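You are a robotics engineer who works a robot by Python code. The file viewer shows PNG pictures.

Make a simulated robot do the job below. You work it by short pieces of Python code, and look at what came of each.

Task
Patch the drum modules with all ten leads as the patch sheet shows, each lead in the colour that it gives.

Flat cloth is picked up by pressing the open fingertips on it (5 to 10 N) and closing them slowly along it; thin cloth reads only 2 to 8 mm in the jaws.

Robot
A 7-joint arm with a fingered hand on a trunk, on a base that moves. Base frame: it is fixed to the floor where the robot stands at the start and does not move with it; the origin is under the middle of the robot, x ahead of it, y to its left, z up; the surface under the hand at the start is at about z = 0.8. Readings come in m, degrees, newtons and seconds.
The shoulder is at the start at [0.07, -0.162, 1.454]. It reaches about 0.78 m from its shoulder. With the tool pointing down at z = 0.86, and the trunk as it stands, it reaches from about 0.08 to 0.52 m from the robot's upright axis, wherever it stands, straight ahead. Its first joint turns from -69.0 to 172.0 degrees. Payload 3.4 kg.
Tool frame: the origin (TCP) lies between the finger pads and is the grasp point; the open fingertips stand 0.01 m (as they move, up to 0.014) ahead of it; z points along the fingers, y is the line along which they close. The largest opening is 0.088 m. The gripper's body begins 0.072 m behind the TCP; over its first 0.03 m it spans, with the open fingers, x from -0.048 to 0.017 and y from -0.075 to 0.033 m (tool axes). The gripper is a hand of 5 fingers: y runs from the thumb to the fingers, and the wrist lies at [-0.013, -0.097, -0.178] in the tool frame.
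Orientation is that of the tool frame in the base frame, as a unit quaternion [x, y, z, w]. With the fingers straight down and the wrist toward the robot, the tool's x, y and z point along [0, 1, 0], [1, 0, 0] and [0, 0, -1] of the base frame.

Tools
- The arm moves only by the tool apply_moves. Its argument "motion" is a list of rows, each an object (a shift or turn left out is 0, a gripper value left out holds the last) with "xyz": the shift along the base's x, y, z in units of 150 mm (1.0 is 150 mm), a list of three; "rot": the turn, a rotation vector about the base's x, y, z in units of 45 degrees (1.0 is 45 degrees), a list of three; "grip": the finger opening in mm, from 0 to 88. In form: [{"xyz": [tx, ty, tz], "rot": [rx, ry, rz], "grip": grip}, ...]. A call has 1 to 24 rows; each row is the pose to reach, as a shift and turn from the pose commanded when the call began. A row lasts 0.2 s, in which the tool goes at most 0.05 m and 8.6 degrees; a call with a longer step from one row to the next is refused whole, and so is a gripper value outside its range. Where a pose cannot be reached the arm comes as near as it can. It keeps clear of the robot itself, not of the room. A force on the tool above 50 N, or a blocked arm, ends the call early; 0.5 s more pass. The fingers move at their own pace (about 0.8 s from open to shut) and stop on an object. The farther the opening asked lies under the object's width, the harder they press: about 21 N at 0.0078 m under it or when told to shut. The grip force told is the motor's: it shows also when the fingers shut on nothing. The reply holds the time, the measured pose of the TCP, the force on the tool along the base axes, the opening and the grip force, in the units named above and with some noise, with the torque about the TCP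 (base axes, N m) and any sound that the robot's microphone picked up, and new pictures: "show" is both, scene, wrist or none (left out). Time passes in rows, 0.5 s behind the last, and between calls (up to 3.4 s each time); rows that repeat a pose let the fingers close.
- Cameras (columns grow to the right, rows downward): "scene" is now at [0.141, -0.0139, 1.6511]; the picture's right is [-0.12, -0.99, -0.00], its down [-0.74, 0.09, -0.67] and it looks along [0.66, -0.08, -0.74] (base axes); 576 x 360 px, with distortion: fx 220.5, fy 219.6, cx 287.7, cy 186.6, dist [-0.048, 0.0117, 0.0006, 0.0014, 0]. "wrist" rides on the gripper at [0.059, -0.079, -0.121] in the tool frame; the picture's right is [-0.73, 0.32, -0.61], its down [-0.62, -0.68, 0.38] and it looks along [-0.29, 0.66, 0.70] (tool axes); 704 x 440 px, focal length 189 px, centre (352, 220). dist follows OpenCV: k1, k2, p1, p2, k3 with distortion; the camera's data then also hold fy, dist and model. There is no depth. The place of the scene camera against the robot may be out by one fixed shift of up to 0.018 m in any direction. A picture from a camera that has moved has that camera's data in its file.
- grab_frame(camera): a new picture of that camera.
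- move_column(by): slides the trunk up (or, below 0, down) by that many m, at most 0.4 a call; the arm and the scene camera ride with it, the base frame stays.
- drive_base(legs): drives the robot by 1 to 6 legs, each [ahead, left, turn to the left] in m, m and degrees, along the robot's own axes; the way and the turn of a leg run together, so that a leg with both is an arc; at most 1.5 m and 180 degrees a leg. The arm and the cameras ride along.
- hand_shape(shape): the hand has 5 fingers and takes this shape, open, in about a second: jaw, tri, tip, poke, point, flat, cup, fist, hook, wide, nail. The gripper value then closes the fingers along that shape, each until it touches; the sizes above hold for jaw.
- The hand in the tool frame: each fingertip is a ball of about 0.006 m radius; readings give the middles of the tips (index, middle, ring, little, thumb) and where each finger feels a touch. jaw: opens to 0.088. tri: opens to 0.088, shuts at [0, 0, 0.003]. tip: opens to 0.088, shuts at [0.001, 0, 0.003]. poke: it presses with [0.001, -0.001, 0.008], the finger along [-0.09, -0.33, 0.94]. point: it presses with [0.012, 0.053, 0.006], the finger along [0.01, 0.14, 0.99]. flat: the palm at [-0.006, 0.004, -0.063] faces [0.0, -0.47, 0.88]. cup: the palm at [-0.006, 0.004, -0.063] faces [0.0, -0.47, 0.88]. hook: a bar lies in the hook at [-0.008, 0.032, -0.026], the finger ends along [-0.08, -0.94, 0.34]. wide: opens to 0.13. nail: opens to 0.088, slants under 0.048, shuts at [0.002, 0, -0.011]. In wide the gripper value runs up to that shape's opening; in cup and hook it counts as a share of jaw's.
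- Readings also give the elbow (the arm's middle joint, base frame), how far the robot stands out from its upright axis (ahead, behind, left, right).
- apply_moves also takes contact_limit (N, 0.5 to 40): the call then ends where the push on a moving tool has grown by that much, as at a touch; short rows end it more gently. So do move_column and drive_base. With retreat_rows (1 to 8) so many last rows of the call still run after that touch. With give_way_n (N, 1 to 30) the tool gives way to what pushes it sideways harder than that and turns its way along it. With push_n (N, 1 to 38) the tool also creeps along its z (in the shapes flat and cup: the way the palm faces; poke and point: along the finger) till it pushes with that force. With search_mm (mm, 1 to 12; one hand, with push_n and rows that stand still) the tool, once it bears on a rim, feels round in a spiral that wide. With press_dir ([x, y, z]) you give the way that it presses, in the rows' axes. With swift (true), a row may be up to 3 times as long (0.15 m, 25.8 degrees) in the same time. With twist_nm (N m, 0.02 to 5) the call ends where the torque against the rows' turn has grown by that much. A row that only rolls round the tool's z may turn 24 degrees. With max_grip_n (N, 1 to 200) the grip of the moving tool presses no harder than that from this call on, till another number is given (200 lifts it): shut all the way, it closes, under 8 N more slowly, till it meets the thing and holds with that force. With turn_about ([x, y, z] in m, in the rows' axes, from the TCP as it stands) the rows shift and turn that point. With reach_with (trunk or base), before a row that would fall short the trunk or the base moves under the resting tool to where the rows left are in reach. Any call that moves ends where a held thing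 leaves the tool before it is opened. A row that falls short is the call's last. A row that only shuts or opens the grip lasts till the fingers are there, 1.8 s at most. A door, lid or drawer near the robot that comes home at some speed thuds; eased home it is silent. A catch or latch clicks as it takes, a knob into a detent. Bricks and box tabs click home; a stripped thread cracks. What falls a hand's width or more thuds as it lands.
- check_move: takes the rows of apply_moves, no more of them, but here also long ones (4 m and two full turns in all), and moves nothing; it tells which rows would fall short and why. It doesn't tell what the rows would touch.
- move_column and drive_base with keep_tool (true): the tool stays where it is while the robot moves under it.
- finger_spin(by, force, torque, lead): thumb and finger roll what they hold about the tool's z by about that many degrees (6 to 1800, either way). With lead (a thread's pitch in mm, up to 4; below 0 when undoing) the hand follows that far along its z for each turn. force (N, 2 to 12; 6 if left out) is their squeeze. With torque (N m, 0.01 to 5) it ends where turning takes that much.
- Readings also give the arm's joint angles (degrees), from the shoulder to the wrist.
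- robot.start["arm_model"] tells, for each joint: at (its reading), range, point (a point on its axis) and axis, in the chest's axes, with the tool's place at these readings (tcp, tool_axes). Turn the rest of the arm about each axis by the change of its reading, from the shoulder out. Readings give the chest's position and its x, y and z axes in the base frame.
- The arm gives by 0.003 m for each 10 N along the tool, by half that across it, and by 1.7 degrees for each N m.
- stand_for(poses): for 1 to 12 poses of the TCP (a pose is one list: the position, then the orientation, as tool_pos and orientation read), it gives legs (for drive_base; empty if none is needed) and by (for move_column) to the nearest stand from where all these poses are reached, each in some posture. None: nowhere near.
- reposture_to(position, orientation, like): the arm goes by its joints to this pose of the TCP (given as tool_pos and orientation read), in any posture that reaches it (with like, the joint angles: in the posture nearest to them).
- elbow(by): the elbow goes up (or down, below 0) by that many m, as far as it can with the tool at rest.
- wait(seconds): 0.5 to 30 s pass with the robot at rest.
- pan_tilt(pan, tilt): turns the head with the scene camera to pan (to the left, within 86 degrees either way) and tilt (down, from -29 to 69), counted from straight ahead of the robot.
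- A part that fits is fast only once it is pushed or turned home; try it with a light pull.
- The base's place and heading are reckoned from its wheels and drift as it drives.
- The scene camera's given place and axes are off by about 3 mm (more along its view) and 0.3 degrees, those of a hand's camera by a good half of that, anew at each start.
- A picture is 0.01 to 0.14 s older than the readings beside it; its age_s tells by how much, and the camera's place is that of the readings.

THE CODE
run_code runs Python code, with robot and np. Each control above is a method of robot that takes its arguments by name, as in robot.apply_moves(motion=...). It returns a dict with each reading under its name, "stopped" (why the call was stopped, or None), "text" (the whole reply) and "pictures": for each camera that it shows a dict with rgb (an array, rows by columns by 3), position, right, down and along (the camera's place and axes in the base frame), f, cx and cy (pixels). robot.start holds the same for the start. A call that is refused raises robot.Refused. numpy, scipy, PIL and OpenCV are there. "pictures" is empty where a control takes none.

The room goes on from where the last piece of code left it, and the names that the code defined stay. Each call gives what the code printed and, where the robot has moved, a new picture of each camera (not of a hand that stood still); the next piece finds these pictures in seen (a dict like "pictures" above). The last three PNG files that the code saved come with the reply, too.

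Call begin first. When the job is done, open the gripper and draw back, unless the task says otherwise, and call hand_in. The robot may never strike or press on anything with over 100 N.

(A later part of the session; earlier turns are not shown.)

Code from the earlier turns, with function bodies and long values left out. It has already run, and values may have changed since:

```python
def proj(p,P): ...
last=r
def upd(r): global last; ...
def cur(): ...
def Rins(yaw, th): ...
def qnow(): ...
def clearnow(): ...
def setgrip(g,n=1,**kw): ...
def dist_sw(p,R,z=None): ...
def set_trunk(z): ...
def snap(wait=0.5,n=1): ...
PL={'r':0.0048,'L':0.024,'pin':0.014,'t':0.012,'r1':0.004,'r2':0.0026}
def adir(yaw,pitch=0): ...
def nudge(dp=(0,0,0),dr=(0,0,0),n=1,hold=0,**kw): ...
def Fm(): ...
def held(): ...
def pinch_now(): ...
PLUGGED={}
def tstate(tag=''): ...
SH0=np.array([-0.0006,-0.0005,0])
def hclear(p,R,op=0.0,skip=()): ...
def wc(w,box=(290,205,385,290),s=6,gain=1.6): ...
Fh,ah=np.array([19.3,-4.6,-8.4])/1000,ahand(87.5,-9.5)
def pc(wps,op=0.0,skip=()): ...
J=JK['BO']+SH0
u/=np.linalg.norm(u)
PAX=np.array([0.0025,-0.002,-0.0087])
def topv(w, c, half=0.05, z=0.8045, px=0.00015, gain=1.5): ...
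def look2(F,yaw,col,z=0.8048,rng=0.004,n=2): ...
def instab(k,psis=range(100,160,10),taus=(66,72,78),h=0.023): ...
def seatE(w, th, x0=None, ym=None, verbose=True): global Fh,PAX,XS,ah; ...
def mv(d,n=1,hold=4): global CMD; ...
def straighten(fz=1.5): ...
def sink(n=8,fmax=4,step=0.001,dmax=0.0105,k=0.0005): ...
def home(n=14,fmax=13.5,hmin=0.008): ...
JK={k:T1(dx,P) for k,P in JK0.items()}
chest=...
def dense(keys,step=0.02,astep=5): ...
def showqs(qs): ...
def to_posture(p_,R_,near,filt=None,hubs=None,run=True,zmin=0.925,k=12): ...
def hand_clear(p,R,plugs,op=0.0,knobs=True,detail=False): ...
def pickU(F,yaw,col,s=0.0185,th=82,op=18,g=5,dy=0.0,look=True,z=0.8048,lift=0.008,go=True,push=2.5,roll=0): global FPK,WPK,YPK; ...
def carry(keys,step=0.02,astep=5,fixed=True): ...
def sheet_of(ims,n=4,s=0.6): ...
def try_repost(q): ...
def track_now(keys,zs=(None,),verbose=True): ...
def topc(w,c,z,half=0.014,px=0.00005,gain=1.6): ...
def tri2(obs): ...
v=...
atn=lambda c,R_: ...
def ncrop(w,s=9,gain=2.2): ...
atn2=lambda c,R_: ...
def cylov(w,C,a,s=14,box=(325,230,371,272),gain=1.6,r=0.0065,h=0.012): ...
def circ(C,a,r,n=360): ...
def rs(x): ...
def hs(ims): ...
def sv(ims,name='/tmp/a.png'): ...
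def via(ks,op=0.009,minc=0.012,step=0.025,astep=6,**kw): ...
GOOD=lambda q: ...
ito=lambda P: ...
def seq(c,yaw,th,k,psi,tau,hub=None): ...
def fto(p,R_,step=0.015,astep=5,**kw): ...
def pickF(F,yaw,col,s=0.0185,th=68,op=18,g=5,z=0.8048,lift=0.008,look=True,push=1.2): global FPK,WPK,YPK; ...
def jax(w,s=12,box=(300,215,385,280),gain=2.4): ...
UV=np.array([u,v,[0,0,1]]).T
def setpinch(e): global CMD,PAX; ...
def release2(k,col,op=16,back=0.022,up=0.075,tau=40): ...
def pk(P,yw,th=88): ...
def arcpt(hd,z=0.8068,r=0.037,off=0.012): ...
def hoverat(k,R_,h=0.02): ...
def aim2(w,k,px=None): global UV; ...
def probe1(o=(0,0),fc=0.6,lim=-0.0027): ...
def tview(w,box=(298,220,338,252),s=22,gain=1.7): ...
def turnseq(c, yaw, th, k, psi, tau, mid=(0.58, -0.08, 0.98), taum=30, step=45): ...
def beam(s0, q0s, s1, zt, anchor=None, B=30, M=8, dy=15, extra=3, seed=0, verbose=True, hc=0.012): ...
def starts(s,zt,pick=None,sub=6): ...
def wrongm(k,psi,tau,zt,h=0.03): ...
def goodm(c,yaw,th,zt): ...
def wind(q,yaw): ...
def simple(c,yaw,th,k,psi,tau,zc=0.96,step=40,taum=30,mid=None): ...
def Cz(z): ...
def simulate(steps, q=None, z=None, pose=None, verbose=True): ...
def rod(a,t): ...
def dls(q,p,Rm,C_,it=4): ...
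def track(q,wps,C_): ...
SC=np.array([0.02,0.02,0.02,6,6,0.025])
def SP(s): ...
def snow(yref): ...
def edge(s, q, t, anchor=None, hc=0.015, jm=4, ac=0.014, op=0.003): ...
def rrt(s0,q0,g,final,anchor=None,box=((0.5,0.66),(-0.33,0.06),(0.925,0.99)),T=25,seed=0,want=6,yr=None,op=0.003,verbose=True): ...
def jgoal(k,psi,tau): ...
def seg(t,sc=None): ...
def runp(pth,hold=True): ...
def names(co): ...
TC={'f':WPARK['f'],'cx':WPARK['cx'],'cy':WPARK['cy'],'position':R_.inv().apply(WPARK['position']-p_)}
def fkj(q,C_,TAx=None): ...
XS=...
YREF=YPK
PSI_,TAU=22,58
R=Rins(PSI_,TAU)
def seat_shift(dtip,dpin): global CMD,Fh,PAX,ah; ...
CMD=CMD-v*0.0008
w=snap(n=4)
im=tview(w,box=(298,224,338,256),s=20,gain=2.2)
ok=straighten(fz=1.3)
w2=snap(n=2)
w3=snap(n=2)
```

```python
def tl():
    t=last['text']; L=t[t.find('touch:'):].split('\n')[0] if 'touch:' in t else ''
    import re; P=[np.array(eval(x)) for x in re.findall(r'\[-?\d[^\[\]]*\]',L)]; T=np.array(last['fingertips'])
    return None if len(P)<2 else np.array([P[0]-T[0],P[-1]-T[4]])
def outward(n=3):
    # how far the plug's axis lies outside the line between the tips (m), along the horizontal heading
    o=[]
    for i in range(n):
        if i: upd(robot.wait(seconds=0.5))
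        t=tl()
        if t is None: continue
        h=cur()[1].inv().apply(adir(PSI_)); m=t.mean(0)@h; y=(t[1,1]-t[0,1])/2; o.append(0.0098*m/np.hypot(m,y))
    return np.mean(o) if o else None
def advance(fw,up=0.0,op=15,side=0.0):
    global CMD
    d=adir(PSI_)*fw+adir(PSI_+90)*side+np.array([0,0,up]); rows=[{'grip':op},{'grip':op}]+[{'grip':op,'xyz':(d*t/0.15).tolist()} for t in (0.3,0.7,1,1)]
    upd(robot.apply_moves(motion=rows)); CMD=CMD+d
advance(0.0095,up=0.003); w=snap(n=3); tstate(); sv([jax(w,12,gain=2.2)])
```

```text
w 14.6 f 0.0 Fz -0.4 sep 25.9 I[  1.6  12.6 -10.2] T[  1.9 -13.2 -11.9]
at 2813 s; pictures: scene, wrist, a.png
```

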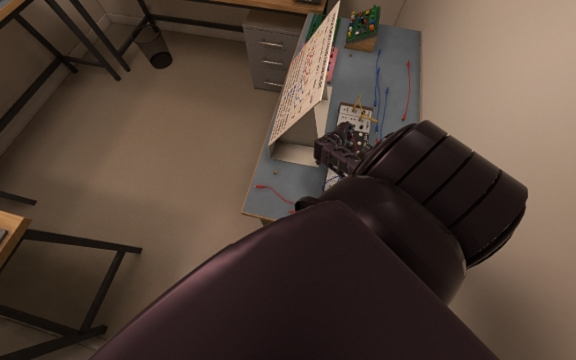

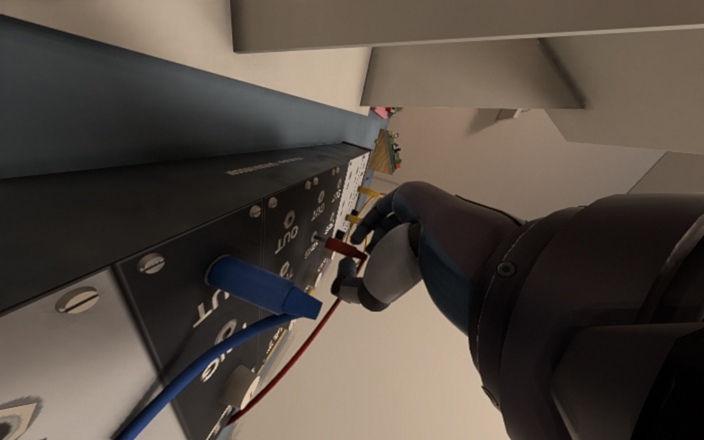

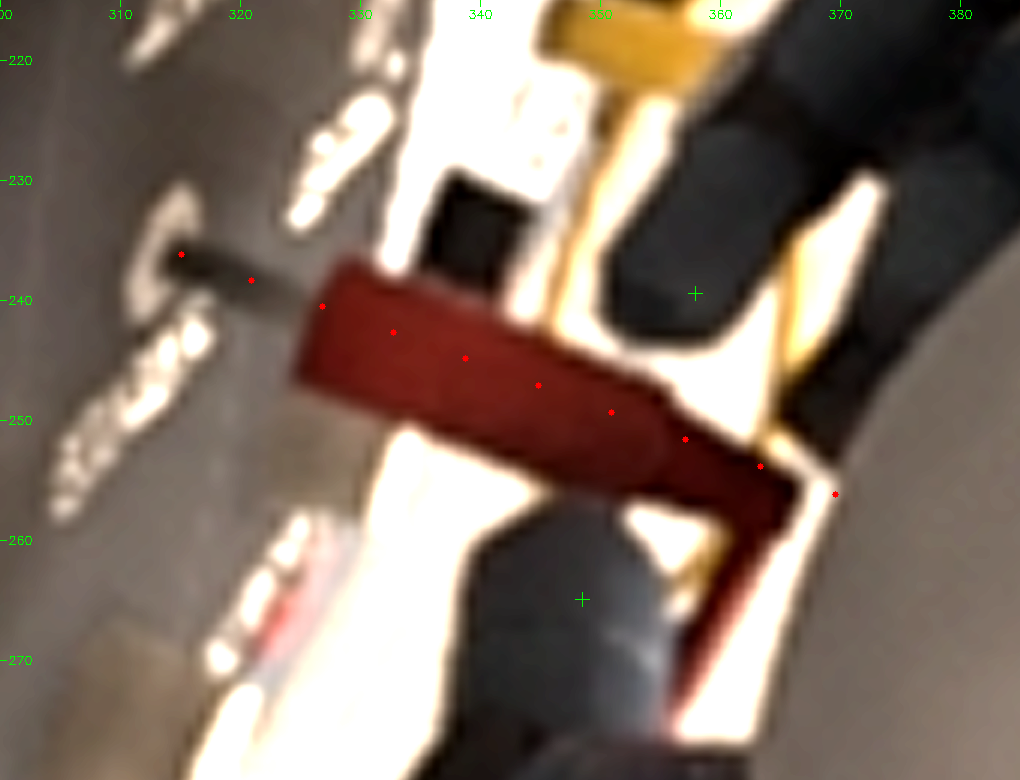

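```python
mv(adir(PSI_)*0.001+[0,0,-0.0025],hold=2); upd(robot.apply_moves(motion=[{'grip':0}]*6,max_grip_n=6)); tstate('shut'); o_=outward(); print('outward',o_); w=snap(n=2); p_,R_=cur(); T=np.array(w['tips'])[[0,4]]
print('mid',np.round((p_+R_.apply(T.mean(0))-J)@UV*1000,1),'F',np.round(Fm()@UV,1),'cmd',np.round((CMD+R_.apply(T.mean(0)-(Fh+ah*PL['pin'])))@UV*1000,1)); sv([jax(w,12,gain=2.2)])
```

```text
shut w 5.3 f 6.2 Fz 0.3 sep 17.7 I[ 2.8  7.  -9.8] T[  2.7 -10.5 -12.6] t0[ 0.4 -4.7 -1.1] t4[-0.7  5.1  0.3]
outward -8.684787820195142e-05
mid [ 4.4 -2.3 30.2] F [ 0.1 -0.   0.4] cmd [ 3.4 -2.6 30. ]
at 2817 s; pictures: scene, wrist, a.png
```

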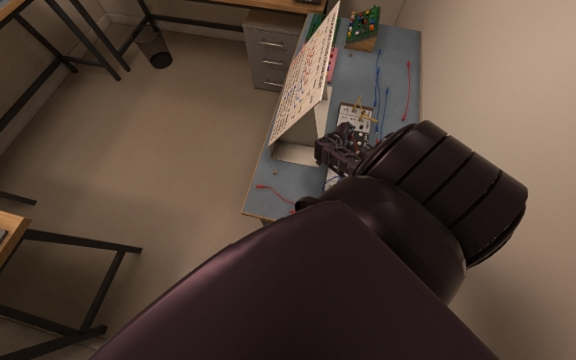

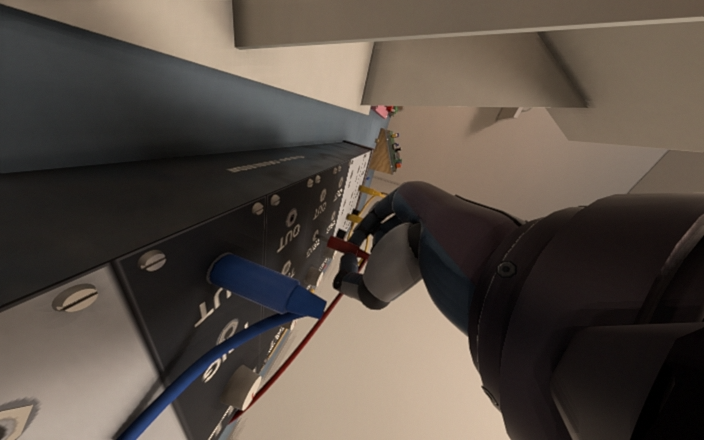

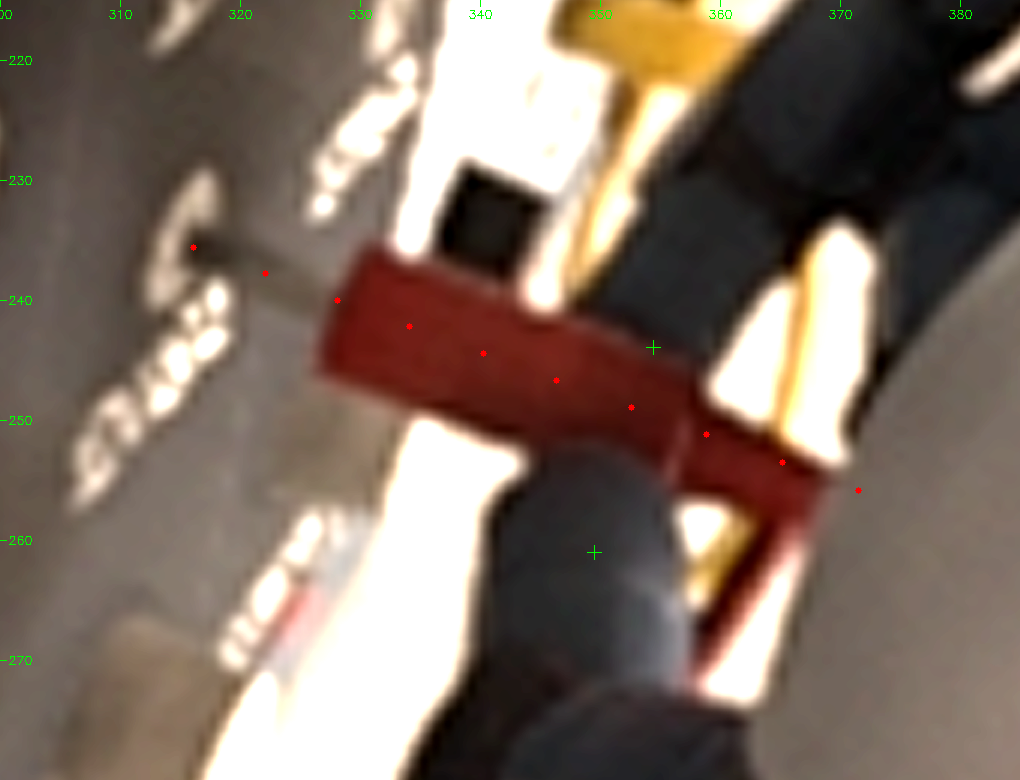

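```python
def finish(e,g=16):
    setpinch(e); ok=straighten()
    if ok: sink(3,fmax=3.3,dmax=0.03)
    tstate(); w2=snap(n=1)
    if not held() or last['grip_width']<0.003: return False,w2,w2
    mv([0,0,0.001],hold=1); upd(robot.apply_moves(motion=[{'grip':0}]*5,max_grip_n=g)); ok=home(); tstate(); return ok,w2,snap(n=2)
ok,w2,w3=finish(u*0.003-v*0.0003+[0,0,0.030]); print(ok); sv([jax(x,9,gain=2.2) for x in (w2,w3)])
```

```text
str pinch cmd 1.6 -0.2 h 29.5 read 2.9 -1.7 28.9 | F 0.4 0.3 2.1 w 5.2 g 6 
  str pinch cmd 0.2 -0.0 h 29.5 read 1.5 -1.3 28.6 | F 0.1 0.6 1.3 w 5.2 g 6 
   pinch cmd 0.2 -0.0 h 28.5 read 1.1 -1.5 28.5 | F 0.4 0.3 2.2 w 5.2 g 6 
   pinch cmd 0.3 -0.1 h 27.5 read 0.7 -1.7 28.3 | F 0.9 0.2 2.9 w 5.2 g 6 
   pinch cmd 0.6 0.1 h 26.5 read 1.3 0.2 27.0 | F 0.6 0.2 3.6 w 5.2 g 6 
 w 5.2 f 6.3 Fz 3.6 sep 17.7 I[ 2.8  7.  -9.8] T[  2.7 -10.5 -12.6] t0[ 0.5 -3.1 -1.1] t4[-0.7  4.  -1. ]
   pinch cmd 0.8 0.4 h 26.0 read 1.0 -1.6 27.7 | F 0.5 0.3 2.1 w 4.7 g 16 
   pinch cmd 1.0 0.5 h 24.5 read 2.5 -1.7 25.0 | F 0.2 0.3 3.3 w 4.6 g 16 
   pinch cmd 1.0 0.5 h 23.0 read 2.8 -1.1 22.9 | F 0.7 -0.1 5.5 w 4.7 g 16 
   pinch cmd 1.1 0.4 h 22.0 read 2.7 -0.6 23.3 | F 0.8 0.2 6.5 w 4.7 g 16 
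   pinch cmd 1.3 0.5 h 21.0 read 3.0 -1.0 22.9 | F 0.8 0.3 7.0 w 4.8 g 16 
   pinch cmd 1.6 0.7 h 20.0 read 3.5 -1.5 22.7 | F 0.5 0.0 7.4 w 4.6 g 16 
   pinch cmd 1.6 0.7 h 19.0 read 3.3 -1.8 21.7 | F 0.8 -0.5 8.7 w 4.4 g 16 
   pinch cmd 1.8 0.4 h 18.0 read 3.4 -3.5 20.9 | F 0.6 -0.9 9.2 w 4.4 g 17 
   pinch cmd 2.0 0.0 h 17.0 read 3.7 -3.3 20.5 | F 0.7 -0.7 10.1 w 4.4 g 16 
   pinch cmd 2.3 -0.3 h 16.0 read 4.6 -3.1 18.4 | F 1.0 -0.3 7.6 w 4.3 g 16 ['heard: snap']
 w 4.3 f 16.1 Fz 7.6 sep 15.8 I[  2.3   6.1 -11.1] T[  0.7  -9.5 -13.4] t0[ 1.6 -3.4 -1. ] t1[-1.   3.3 22.6] t4[ 1.5  4.3 -2.1]
True
at 2835 s; pictures: scene, wrist, a.png
```

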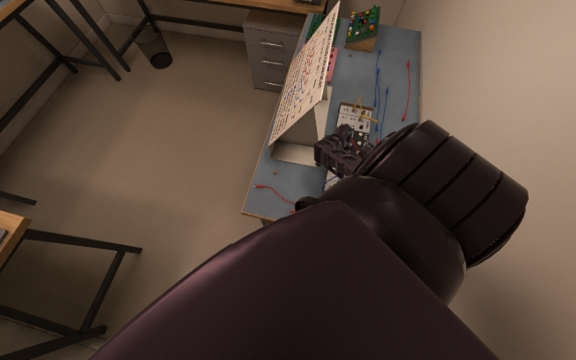

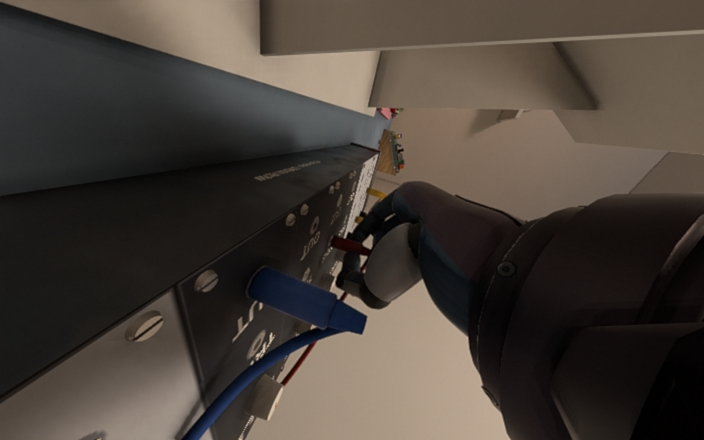

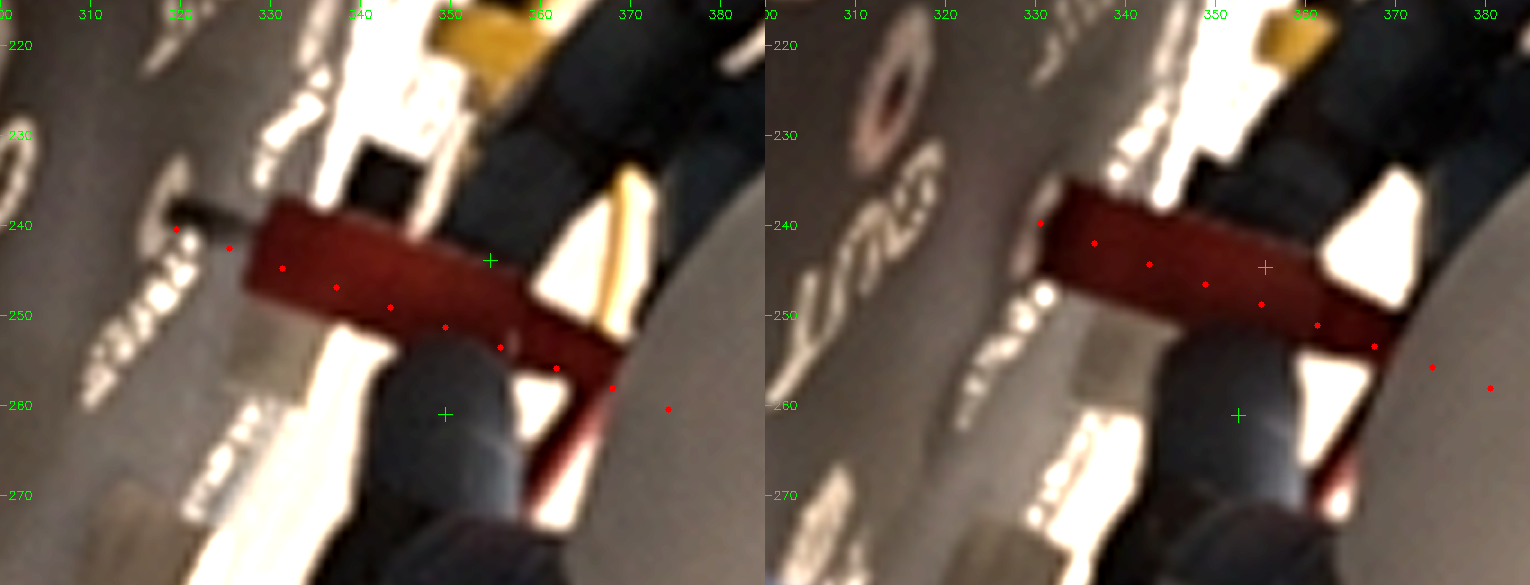

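```python
def release3(k,col,op=16):
    global YREF
    nudge([0,0,0.0035],hold=3); setgrip(op,n=4); YREF=PSI_+180; s=snow(YREF); best=None
    for back in (0.016,0.012,0.008):
        a=s+np.r_[-adir(PSI_)[:2]*back,0.018,0,-3,0]; b=s+np.r_[-adir(PSI_)[:2]*back*0.6,0.085,0,-20,0]
        cl=pc([SP(a),SP(b)],0.008,skip=(k,)); m,ca,q=track(qnow(),dense([cur(),SP(a),SP(b)]),chest()); sc=min(min(c_[0] for c_ in cl),ca)
        if best is None or sc>best[0]+0.003: best=(sc,a,b,cl,m,ca)
    print('  out',best[3:]); r=fto(*SP(best[1]),step=0.008,contact_limit=3); s1=r['stopped']; fto(*SP(best[2]),step=0.015); PLUGGED[k]=col; print('  released',s1,np.round(Fm(),1),last['joint angles'],clearnow())
release3('ST','r'); w=snap(n=2)
```

```text
out ([(0.016, 'case'), (0.0304, 'sheet')], np.float64(15.278234202883963), np.float64(0.026411624234321557))
  released None [-0.3 -0.7  0.9] [-18.6, 36.2, 9.4, 93.9, -13.9, -66.1, 30.7] 0.04617238053049367
at 2842 s; pictures: scene, wrist
```

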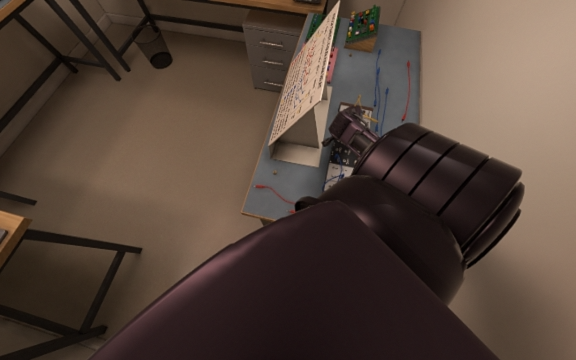

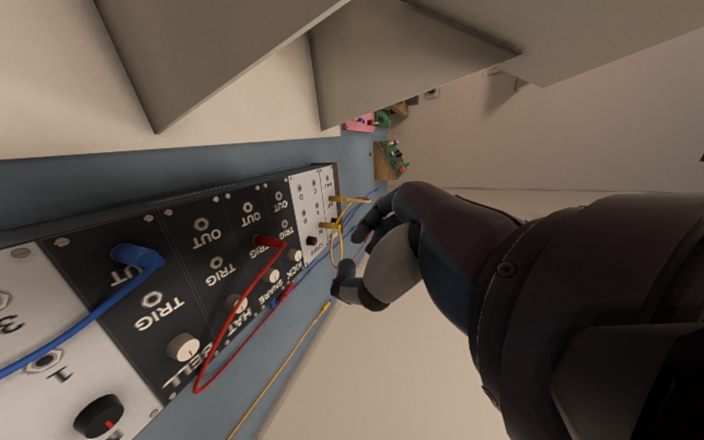

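```python
def goto(g,final=(),T=12,want=3,op=0.009,hold=False,anchor=None,**kw):
    pth=rrt(snow(YREF),qnow(),np.array(g,float),list(final),anchor,T=T,want=want,op=op,**kw)
    return False if pth is None else runp(pth,hold)
ok=goto((0.65,-0.10,0.925,150,88)); w=snap(n=3); sv([topv(w,(0.64,-0.07),half=0.1,px=0.00025)])
```

```text
nodes 3 solutions 3 1s
  margin 15 end [-24.  29.  46.  78.  11. -53.  50.]
     [0.65, -0.1, 0.92, 150.0, 88.0, 1.4]
   [0.65, -0.1, 0.92, 150.0, 88.0, 1.4] w 17.2 f 0.1 [-24, 28, 45, 78, 11, -53, 51] 0.093
at 2846 s; pictures: scene, wrist, a.png
```

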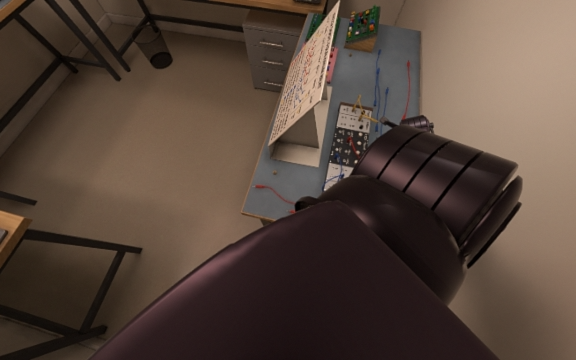

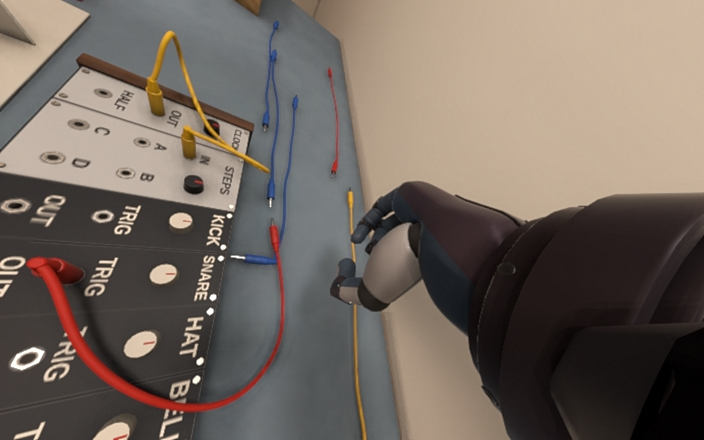

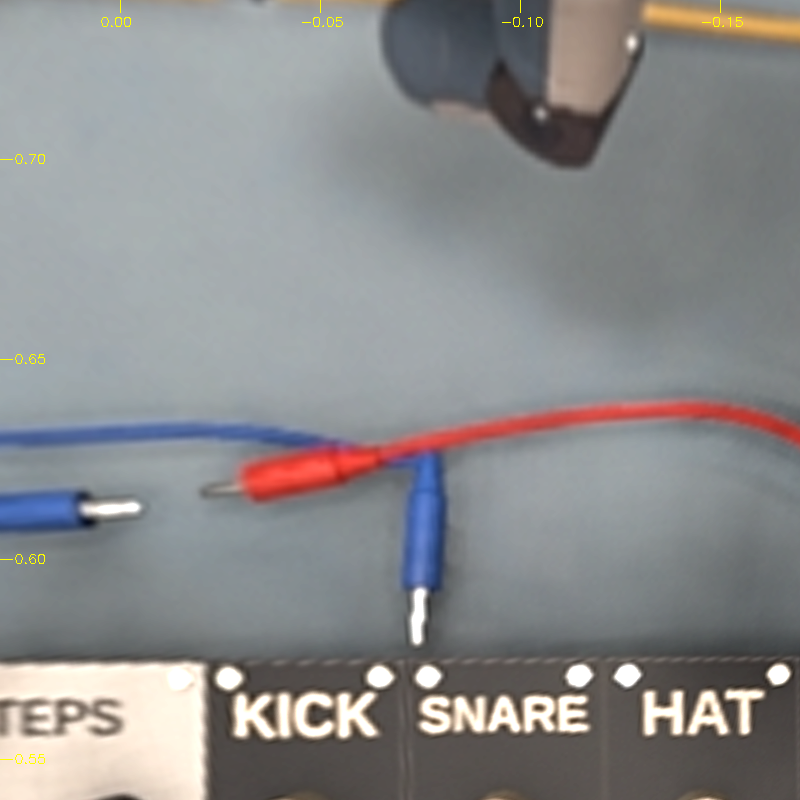

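```python
def S6(c,yw,th): return np.r_[c,yw,th,chest()[0][2]]
def chkseq(ss,op=0.009,verbose=True):
    s=snow(YREF); q=qnow(); out=[]
    for t in ss:
        n=max(1,int(np.ceil(np.abs((t-s)/(SC*[0.5,0.5,0.5,0.8,0.8,1])).max()))); M=99; CA=1; H=(1,'')
        for i in range(1,n+1):
            x=s+(t-s)*i/n; k=SP(x); m,cl,q=track(q,[k],Cz(x[5])); M=min(M,m); CA=min(CA,cl); H=min(H,hclear(*k,op))
            if dist_sw(*k,x[5])>0.562: M=min(M,-7)
        out.append((M,CA,H[0])); s=t
        if verbose: print('   ',np.round(t,3).tolist(),'m %.0f arm %.0f hand %.0f %s'%(M,CA*1000,H[0]*1000,H[1]),np.round(np.degrees(q)).astype(int).tolist())
    o=np.min(out,0); return o[0]>1.5 and o[1]>0.007 and o[2]>0.004
ss=[S6((0.636,-0.112,0.85),140,88),S6((0.634,-0.112,0.807),140,88),S6((0.66,-0.13,0.825),140,88),S6((0.705,-0.165,0.825),140,88)]
if chkseq(ss):
    setgrip(20); runp(ss[:1],False); w=snap(n=2); seg(S6((0.634,-0.112,0.825),140,88)); w1=snap(n=2)
    P=tri2([(w,proj(w,np.array([0.634,-0.112,0.8045]))[0])]*1+[(w1,proj(w1,np.array([0.634,-0.112,0.8045]))[0])])
    sv([topv(w,(0.634,-0.112),half=0.03,px=0.00012),topv(w1,(0.634,-0.112),half=0.03,px=0.00012)])
```

```text
[0.636, -0.112, 0.85, 140.0, 88.0, 1.4] m 29 arm 82 hand 34 case [-13, 24, 43, 61, -5, -46, 62]
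    [0.634, -0.112, 0.807, 140.0, 88.0, 1.4] m 37 arm 85 hand 20 table [-5, 26, 41, 42, -12, -33, 66]
    [0.66, -0.13, 0.825, 140.0, 88.0, 1.4] m 43 arm 82 hand 26 table [-14, 24, 43, 54, -5, -38, 63]
    [0.705, -0.165, 0.825, 140.0, 88.0, 1.4] m 44 arm 37 hand 36 wall [-22, 23, 46, 57, 1, -35, 60]
   [0.64, -0.11, 0.85, 140.0, 88.0, 1.4] w 20.9 f 0.1 [-12, 24, 43, 62, -6, -46, 62] 0.110
at 2850 s; pictures: scene, wrist, a.png
```

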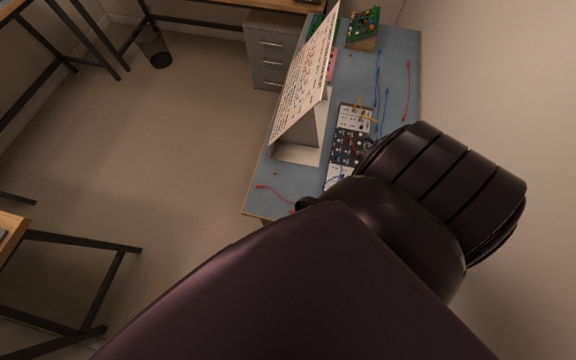

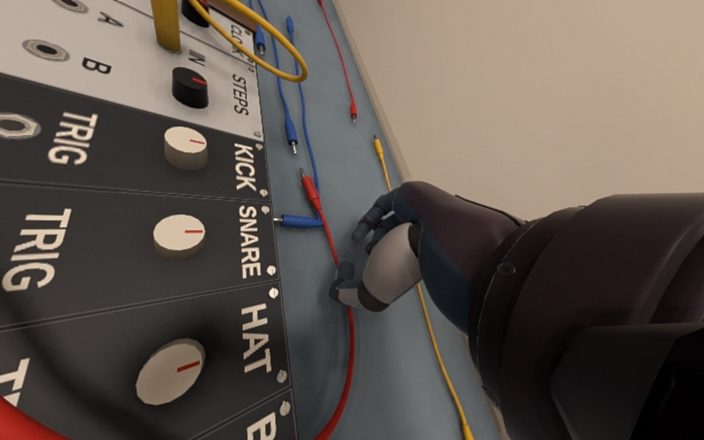

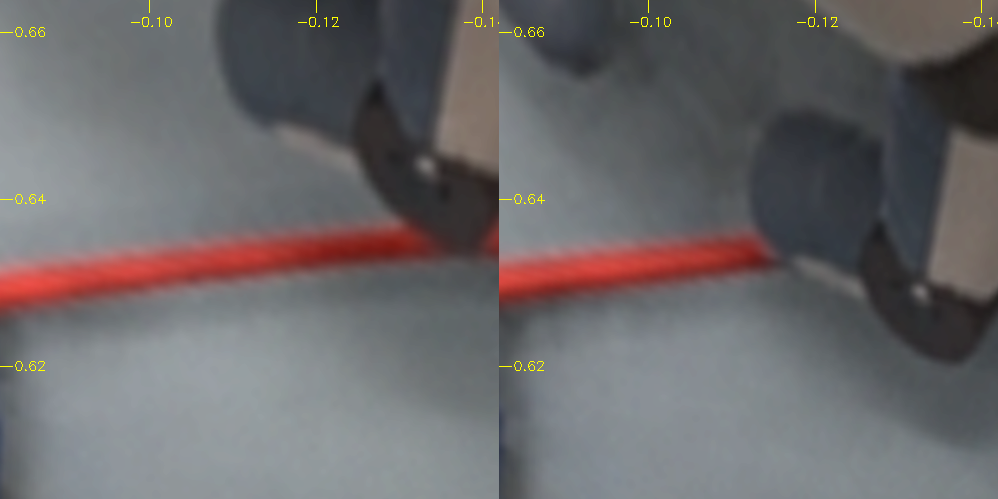

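```python
def cage():
    r=nudge([0,0,-0.024],n=10,contact_limit=2.0); upd(robot.apply_moves(motion=[{}]*3,push_n=1.2,press_dir=[0,0,-1])); z=pinch_now()[2]
    upd(robot.apply_moves(motion=[{'grip':0}]*5,push_n=1.2,press_dir=[0,0,-1],max_grip_n=4)); nudge([0,0,0.012],n=3,hold=1); print('  cage z %.4f'%z); tstate()
cage(); w0=snap(n=2); ims=[wc(w0,box=(270,170,400,330),s=4)]
for t in ss[2:]:
    seg(t,sc=np.array([0.008,0.008,0.008,4,4])); w=snap(n=1); ims.append(wc(w,box=(270,170,400,330),s=4)); print(np.round(Fm(),1))
sv(ims); sv([topv(w,(0.65,-0.1),half=0.08,px=0.00025)],'/tmp/b.png')
```

```text
cage z 0.8049
 w 0.0 f 3.9 Fz -0.5 sep 11.5 I[  6.5  -0.3 -12.4] T[  2.1 -10.9 -11.6]
[ 0.2 -0.3  0.1]
[-0.4  0.1  0. ]
at 2862 s; pictures: scene, wrist, a.png, b.png
```

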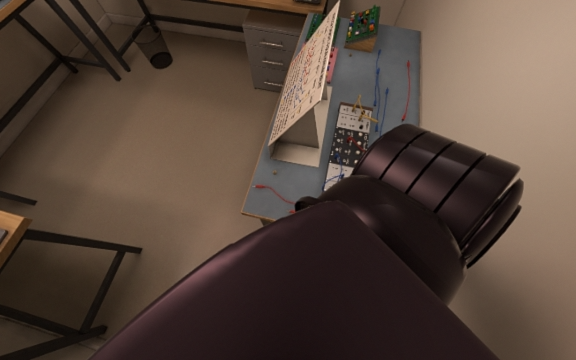

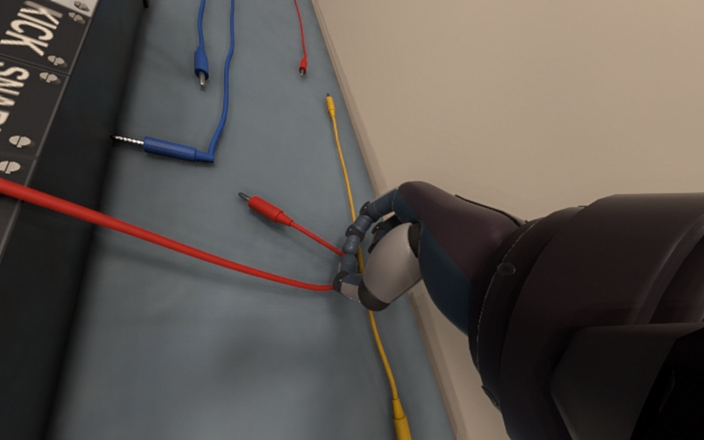

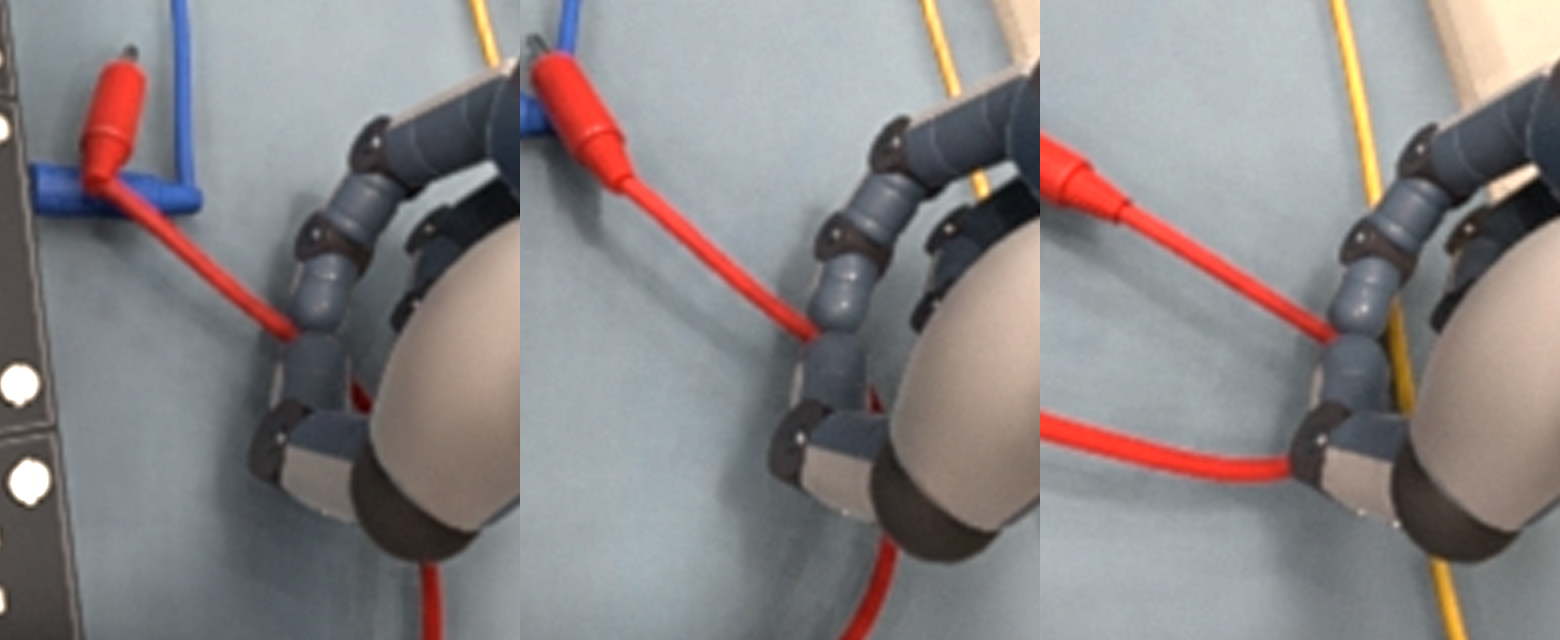

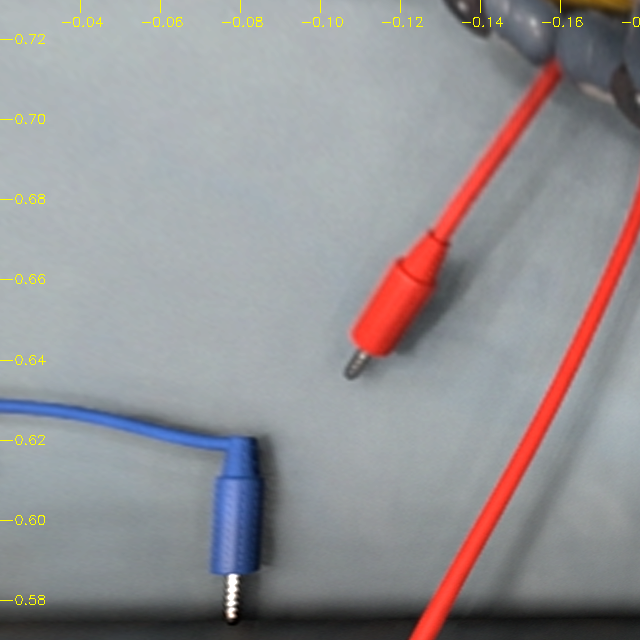

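```python
nudge([-0.003,0.002,-0.008],n=2); setgrip(60,n=4); w0=snap(n=1); print(hclear(*cur(),0.03))
nudge(adir(230)*0.015,n=3); w1=snap(n=1); nudge([0,0,0.04],n=4); setgrip(18,n=3); w=snap(n=2)
sv([wc(x,box=(230,170,420,340),s=3) for x in (w0,w1,w)]); sv([topv(w,(0.66,-0.13),half=0.06,px=0.0002)],'/tmp/b.png')
```

```text
(0.0301, 'table')
at 2872 s; pictures: scene, wrist, a.png, b.png
```

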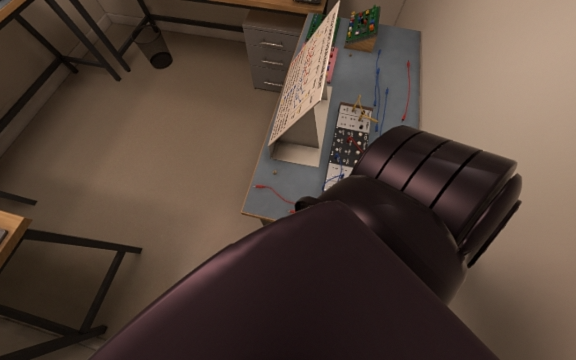

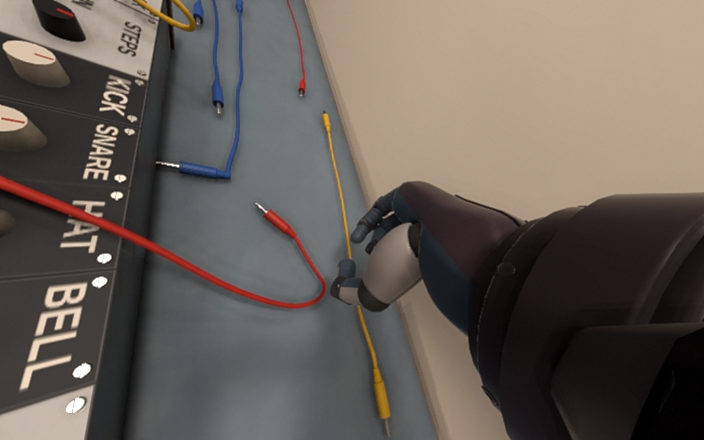

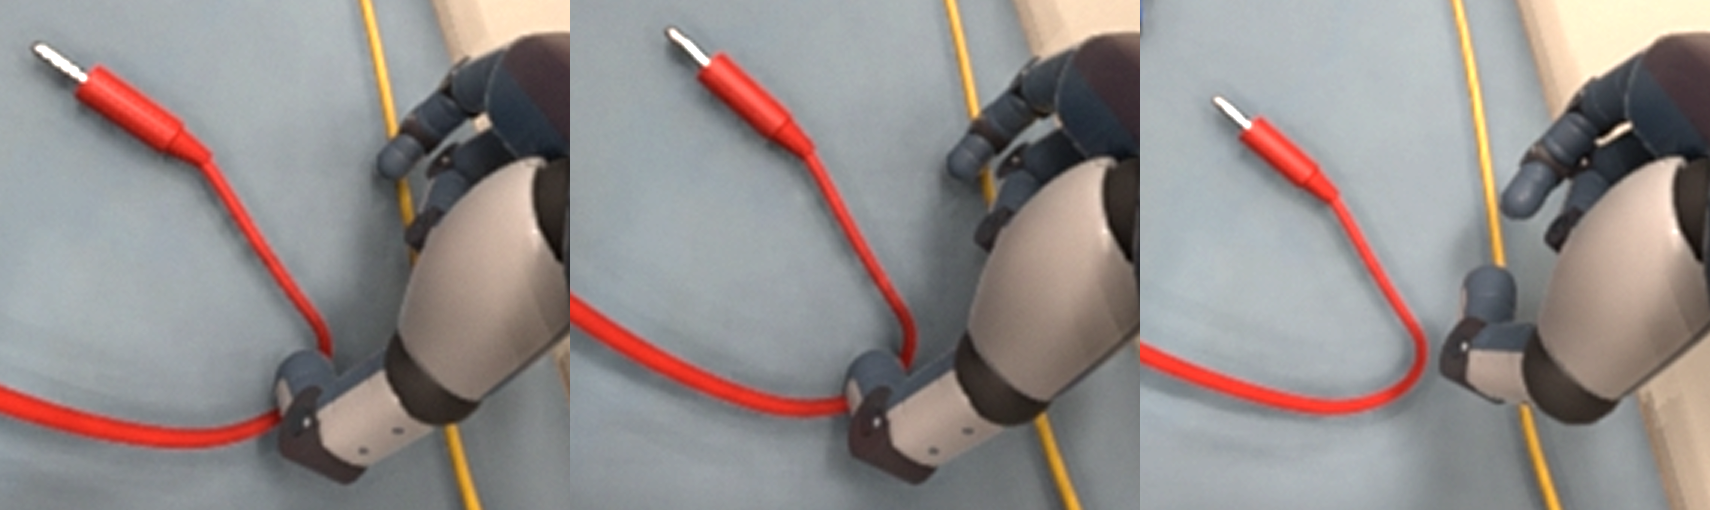

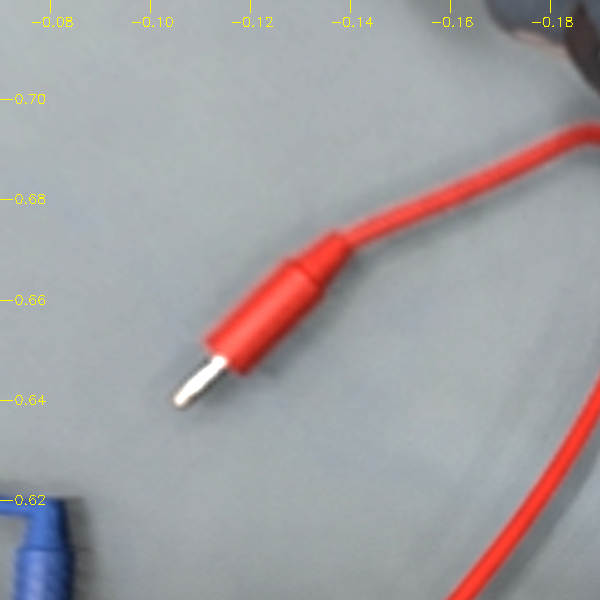

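```python
F,yaw,rms,w=look2(np.array([0.648,-0.114,0.8048]),135,'r'); TH=68; k_='A'; c=F-adir(yaw)*0.018
instab('A',psis=(25,35,45,55,120,130),taus=(52,58))
def planpick(c,yaw,th,k,psi,tau,anchor,T=20,**kw):
    ss=[S6(c+[0,0,0.03],yaw,th),S6(c,yaw,th),S6(c+[0,0,0.115],yaw,th+12)]; ok=chkseq(ss); q=qnow(); s=snow(YREF)
    for t in ss: _,(s,q,m)=edge(s,q,t,None,hc=-1,jm=0,ac=-1)
    g,fin=jgoal(k,psi,tau); return ok,rrt(s,q,g,fin,anchor,T=T,**kw)
ANC=np.r_[JK['ST']+[0,0,0.036],0.24]; ok,pth=planpick(c,yaw,TH,k_,40,58,ANC)
```

```text
plug [ 0.6488 -0.1149  0.8048] yaw 134.4 rms 0.12 | edge [ 0.4 -0.3] -0.8
25 52: -10 sheet r0 | 58: -21 sheet r0
35 52:  14 sheet r0 | 58:   5 sheet r0
45 52:  13 IN    r63 | 58:  14 IN    r77
55 52:  10 IN    r88 | 58:  10 IN    r88
120 52:  -6 IN    r79 | 58:  -6 IN    r87
130 52:  -1 IN    r25 | 58:  -1 IN    r42
    [0.661, -0.128, 0.835, 134.425, 68.0, 1.4] m 41 arm 54 hand 40 table [-18, 21, 50, 55, 9, -23, 62]
    [0.661, -0.128, 0.805, 134.425, 68.0, 1.4] m 38 arm 69 hand 10 table [-13, 24, 47, 40, 10, -13, 61]
    [0.661, -0.128, 0.92, 134.425, 80.0, 1.4] m 26 arm 58 hand 20 table [-23, 20, 53, 83, 4, -55, 61]
  nodes 17 solutions 6 5s
  margin 13 end [  3.  39.  -3.  52. -39. -36.  33.]
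     [0.66, -0.13, 0.92, 134.43, 80.0, 1.34]
     [0.5, 0.01, 0.94, 220.0, 136.0, 1.34]
at 2873 s; pictures: scene, wrist
```

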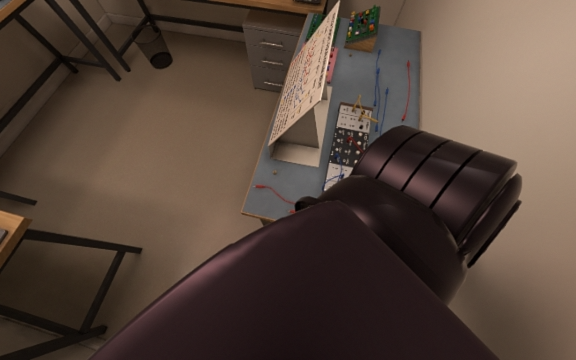

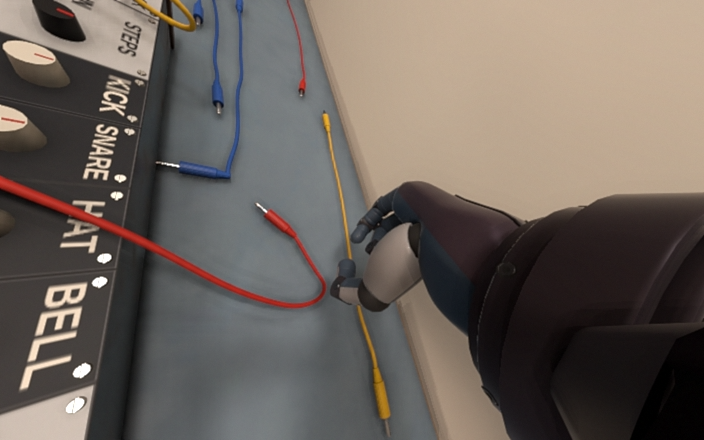

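```python
def pick_carry(F,yaw,col,k,psi,tau,anchor,th=68,s=0.018,lift=(0,0,0.115),T=20,pre=(),**kw):
    global YREF,XS,ims,PSI_,TAU,R,TH,k_,w
    TH=th; k_=k; PSI_,TAU=psi,tau; R=Rins(psi,tau); YREF=yaw; ok=pickF(F,yaw%360,col,th=th,s=s); YREF=yaw
    if not ok: sv([IML]); return False
    XS=(20,-9.5,-5); w=snap(n=2); im0=seatE(w,th); ims=[im0]; s_=snow(YREF)
    if not runp([np.r_[s_[:3]+lift,s_[3],th+12,s_[5]]]+[np.r_[p,s_[5]] for p in pre]): sheet_of(ims); return False
    g,fin=jgoal(k,psi,tau); pth=rrt(snow(YREF),qnow(),g,fin,anchor,T=T,**kw)
    if pth is None or not runp(pth): sheet_of(ims); return False
    sheet_of(ims); w=hoverat(k,R,0.014); tstate(); im=seatE(w,th); print('  outward',outward(1),last['joint angles'])
    try: aim2(w,k)
    except Exception as e: print('  no jack fit'); aim2(w,k,proj(w,JK[k]+SH0)[0])
    sv([im,tview(w,box=(280,215,340,260),s=12)]); return True
set_trunk(1.34); ok=pick_carry(F,yaw,'r','A',45,58,ANC); print(ok)
```

```text
plug [ 0.6489 -0.1122  0.8048] yaw 133.9 rms 0.12 | edge [ 0.1 -0.3] 0.3
  down -0.8  shut -0.8 w 5.5 f 2.9 Fz 1.1 sep 18.8 I[ 3.2  6.9 -9.9] T[  2.4 -11.7 -12.2] t0[-0.1 -3.8  0. ] t4[-1.6  4.5  2.4]
  lift w 5.3 f 2.6 Fz 0.2 sep 18.8 I[ 3.2  6.9 -9.9] T[  2.4 -11.7 -12.2] t0[-1.1 -3.2  1.5] t4[-1.4  3.8  2.4]
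  seat front [18.2 -3.7 -3.2] z -9.5 phi -4.4 ym -2.4 tip [31.2 -4.8  2.1] n 37 rms 0.54
   [0.66, -0.13, 0.93, 134.12, 80.0, 1.34] w 5.2 f 2.8 [-27, 21, 56, 97, 8, -69, 61] 0.079
  nodes 6 solutions 6 2s
  margin 12 end [  1.  38.   2.  53. -42. -29.  30.]
     [0.5, 0.01, 0.94, 225.0, 136.0, 1.34]
   [0.5, 0.01, 0.94, 225.0, 136.0, 1.34] w 4.6 f 2.8 [-12, 52, 5, 77, -1, -40, 14] 0.049
 w 4.6 f 2.7 Fz -0.1 sep 17.6 I[ 3.2  6.9 -9.9] T[  1.8 -10.6 -11.4] t0[ 0.1 -4.1  1. ] t4[0.7 4.5 0.7]
  seat front [18.3 -1.4 -1.3] z -7.7 phi 1.3 ym -1.9 tip [31.3 -1.1  3.9] n 48 rms 0.73
  outward 0.001144805019476793 [-3.9, 39.9, 5.3, 62.6, -32.7, -33.2, 21.7]
  jack px [298.2 231. ] q 0.85 model [298.7 229.9]
  J shift [-0.  -0.9 -0. ] tip [ 2.6  0.8 12.8] axis [-0.14  0.12 -0.98]
True
at 2895 s; pictures: scene, wrist, o.png, a.png
```

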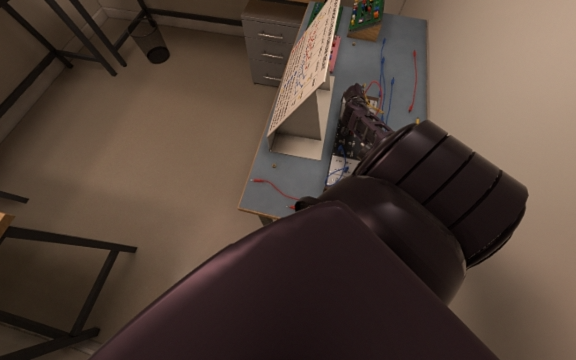

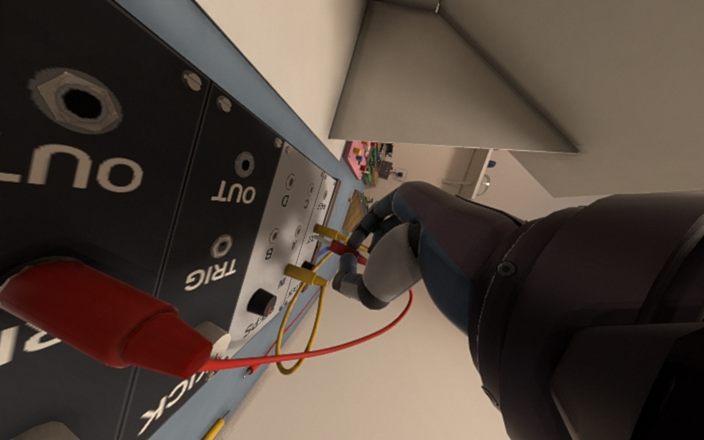

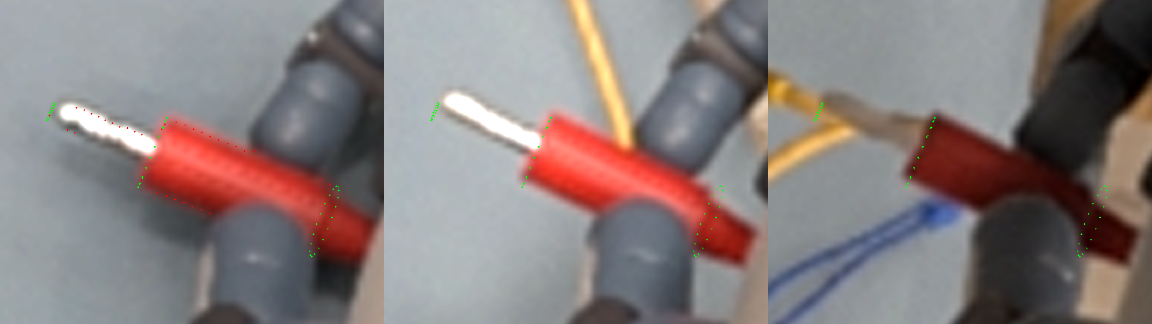

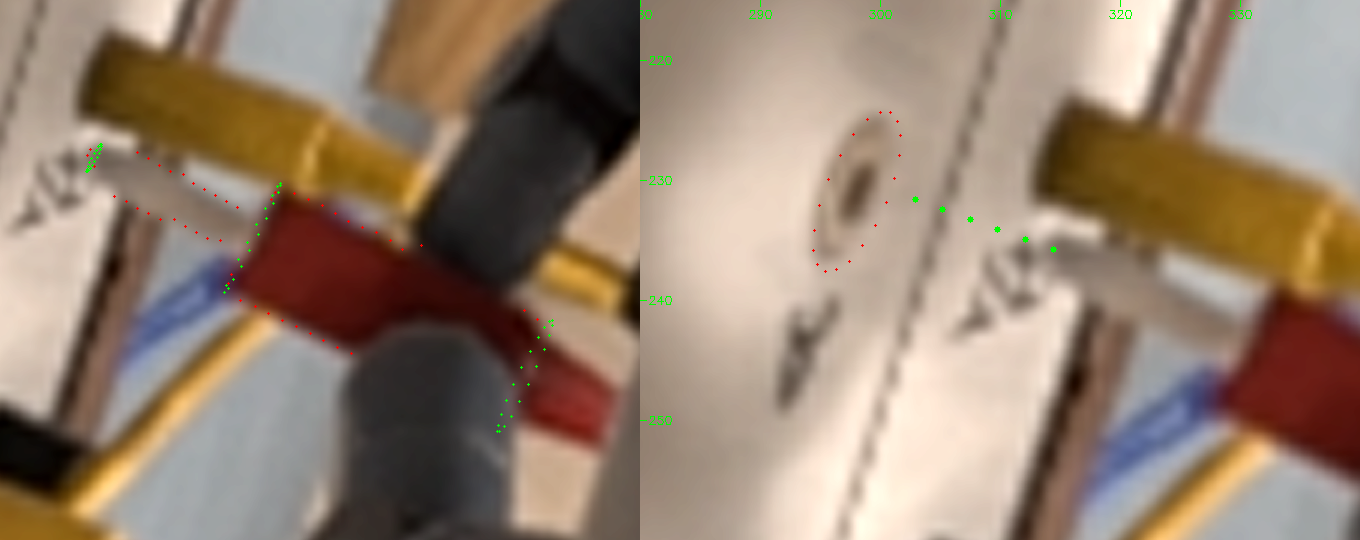

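```python
def touchlook(o=(0,0),fc=0.5):
    global w
    z=probe1(o,fc=fc,lim=-0.0035); w=snap(n=4); return z,tview(w,box=(300,222,340,254),s=18,gain=2.0)
mv(np.array([0,0,0.005])-CMD,hold=3); w=snap(n=4); im=tview(w,box=(300,222,340,254),s=18,gain=2.0); aim2(w,k_); z,im2=touchlook(); sv([im,im2]); tstate()
```

```text
jack px [310.2 233.9] q 0.83 model [310.2 234.9]
  J shift [-0.1  0.7 -0.3] tip [-0.3 -0.2  3.9] axis [-0.13  0.12 -0.98]
   (0, 0) z -2.3 F [ 0.3 -0.5  0.5] w 4.6 read [ 1.3 -1.4 -1.2]
 w 4.6 f 3.2 Fz 1.2 sep 17.6 I[ 3.2  6.9 -9.9] T[  1.8 -10.6 -11.4] t0[ 0.3 -4.2  0.3] t4[0.8 4.2 1.6]
at 2906 s; pictures: scene, wrist, a.png
```

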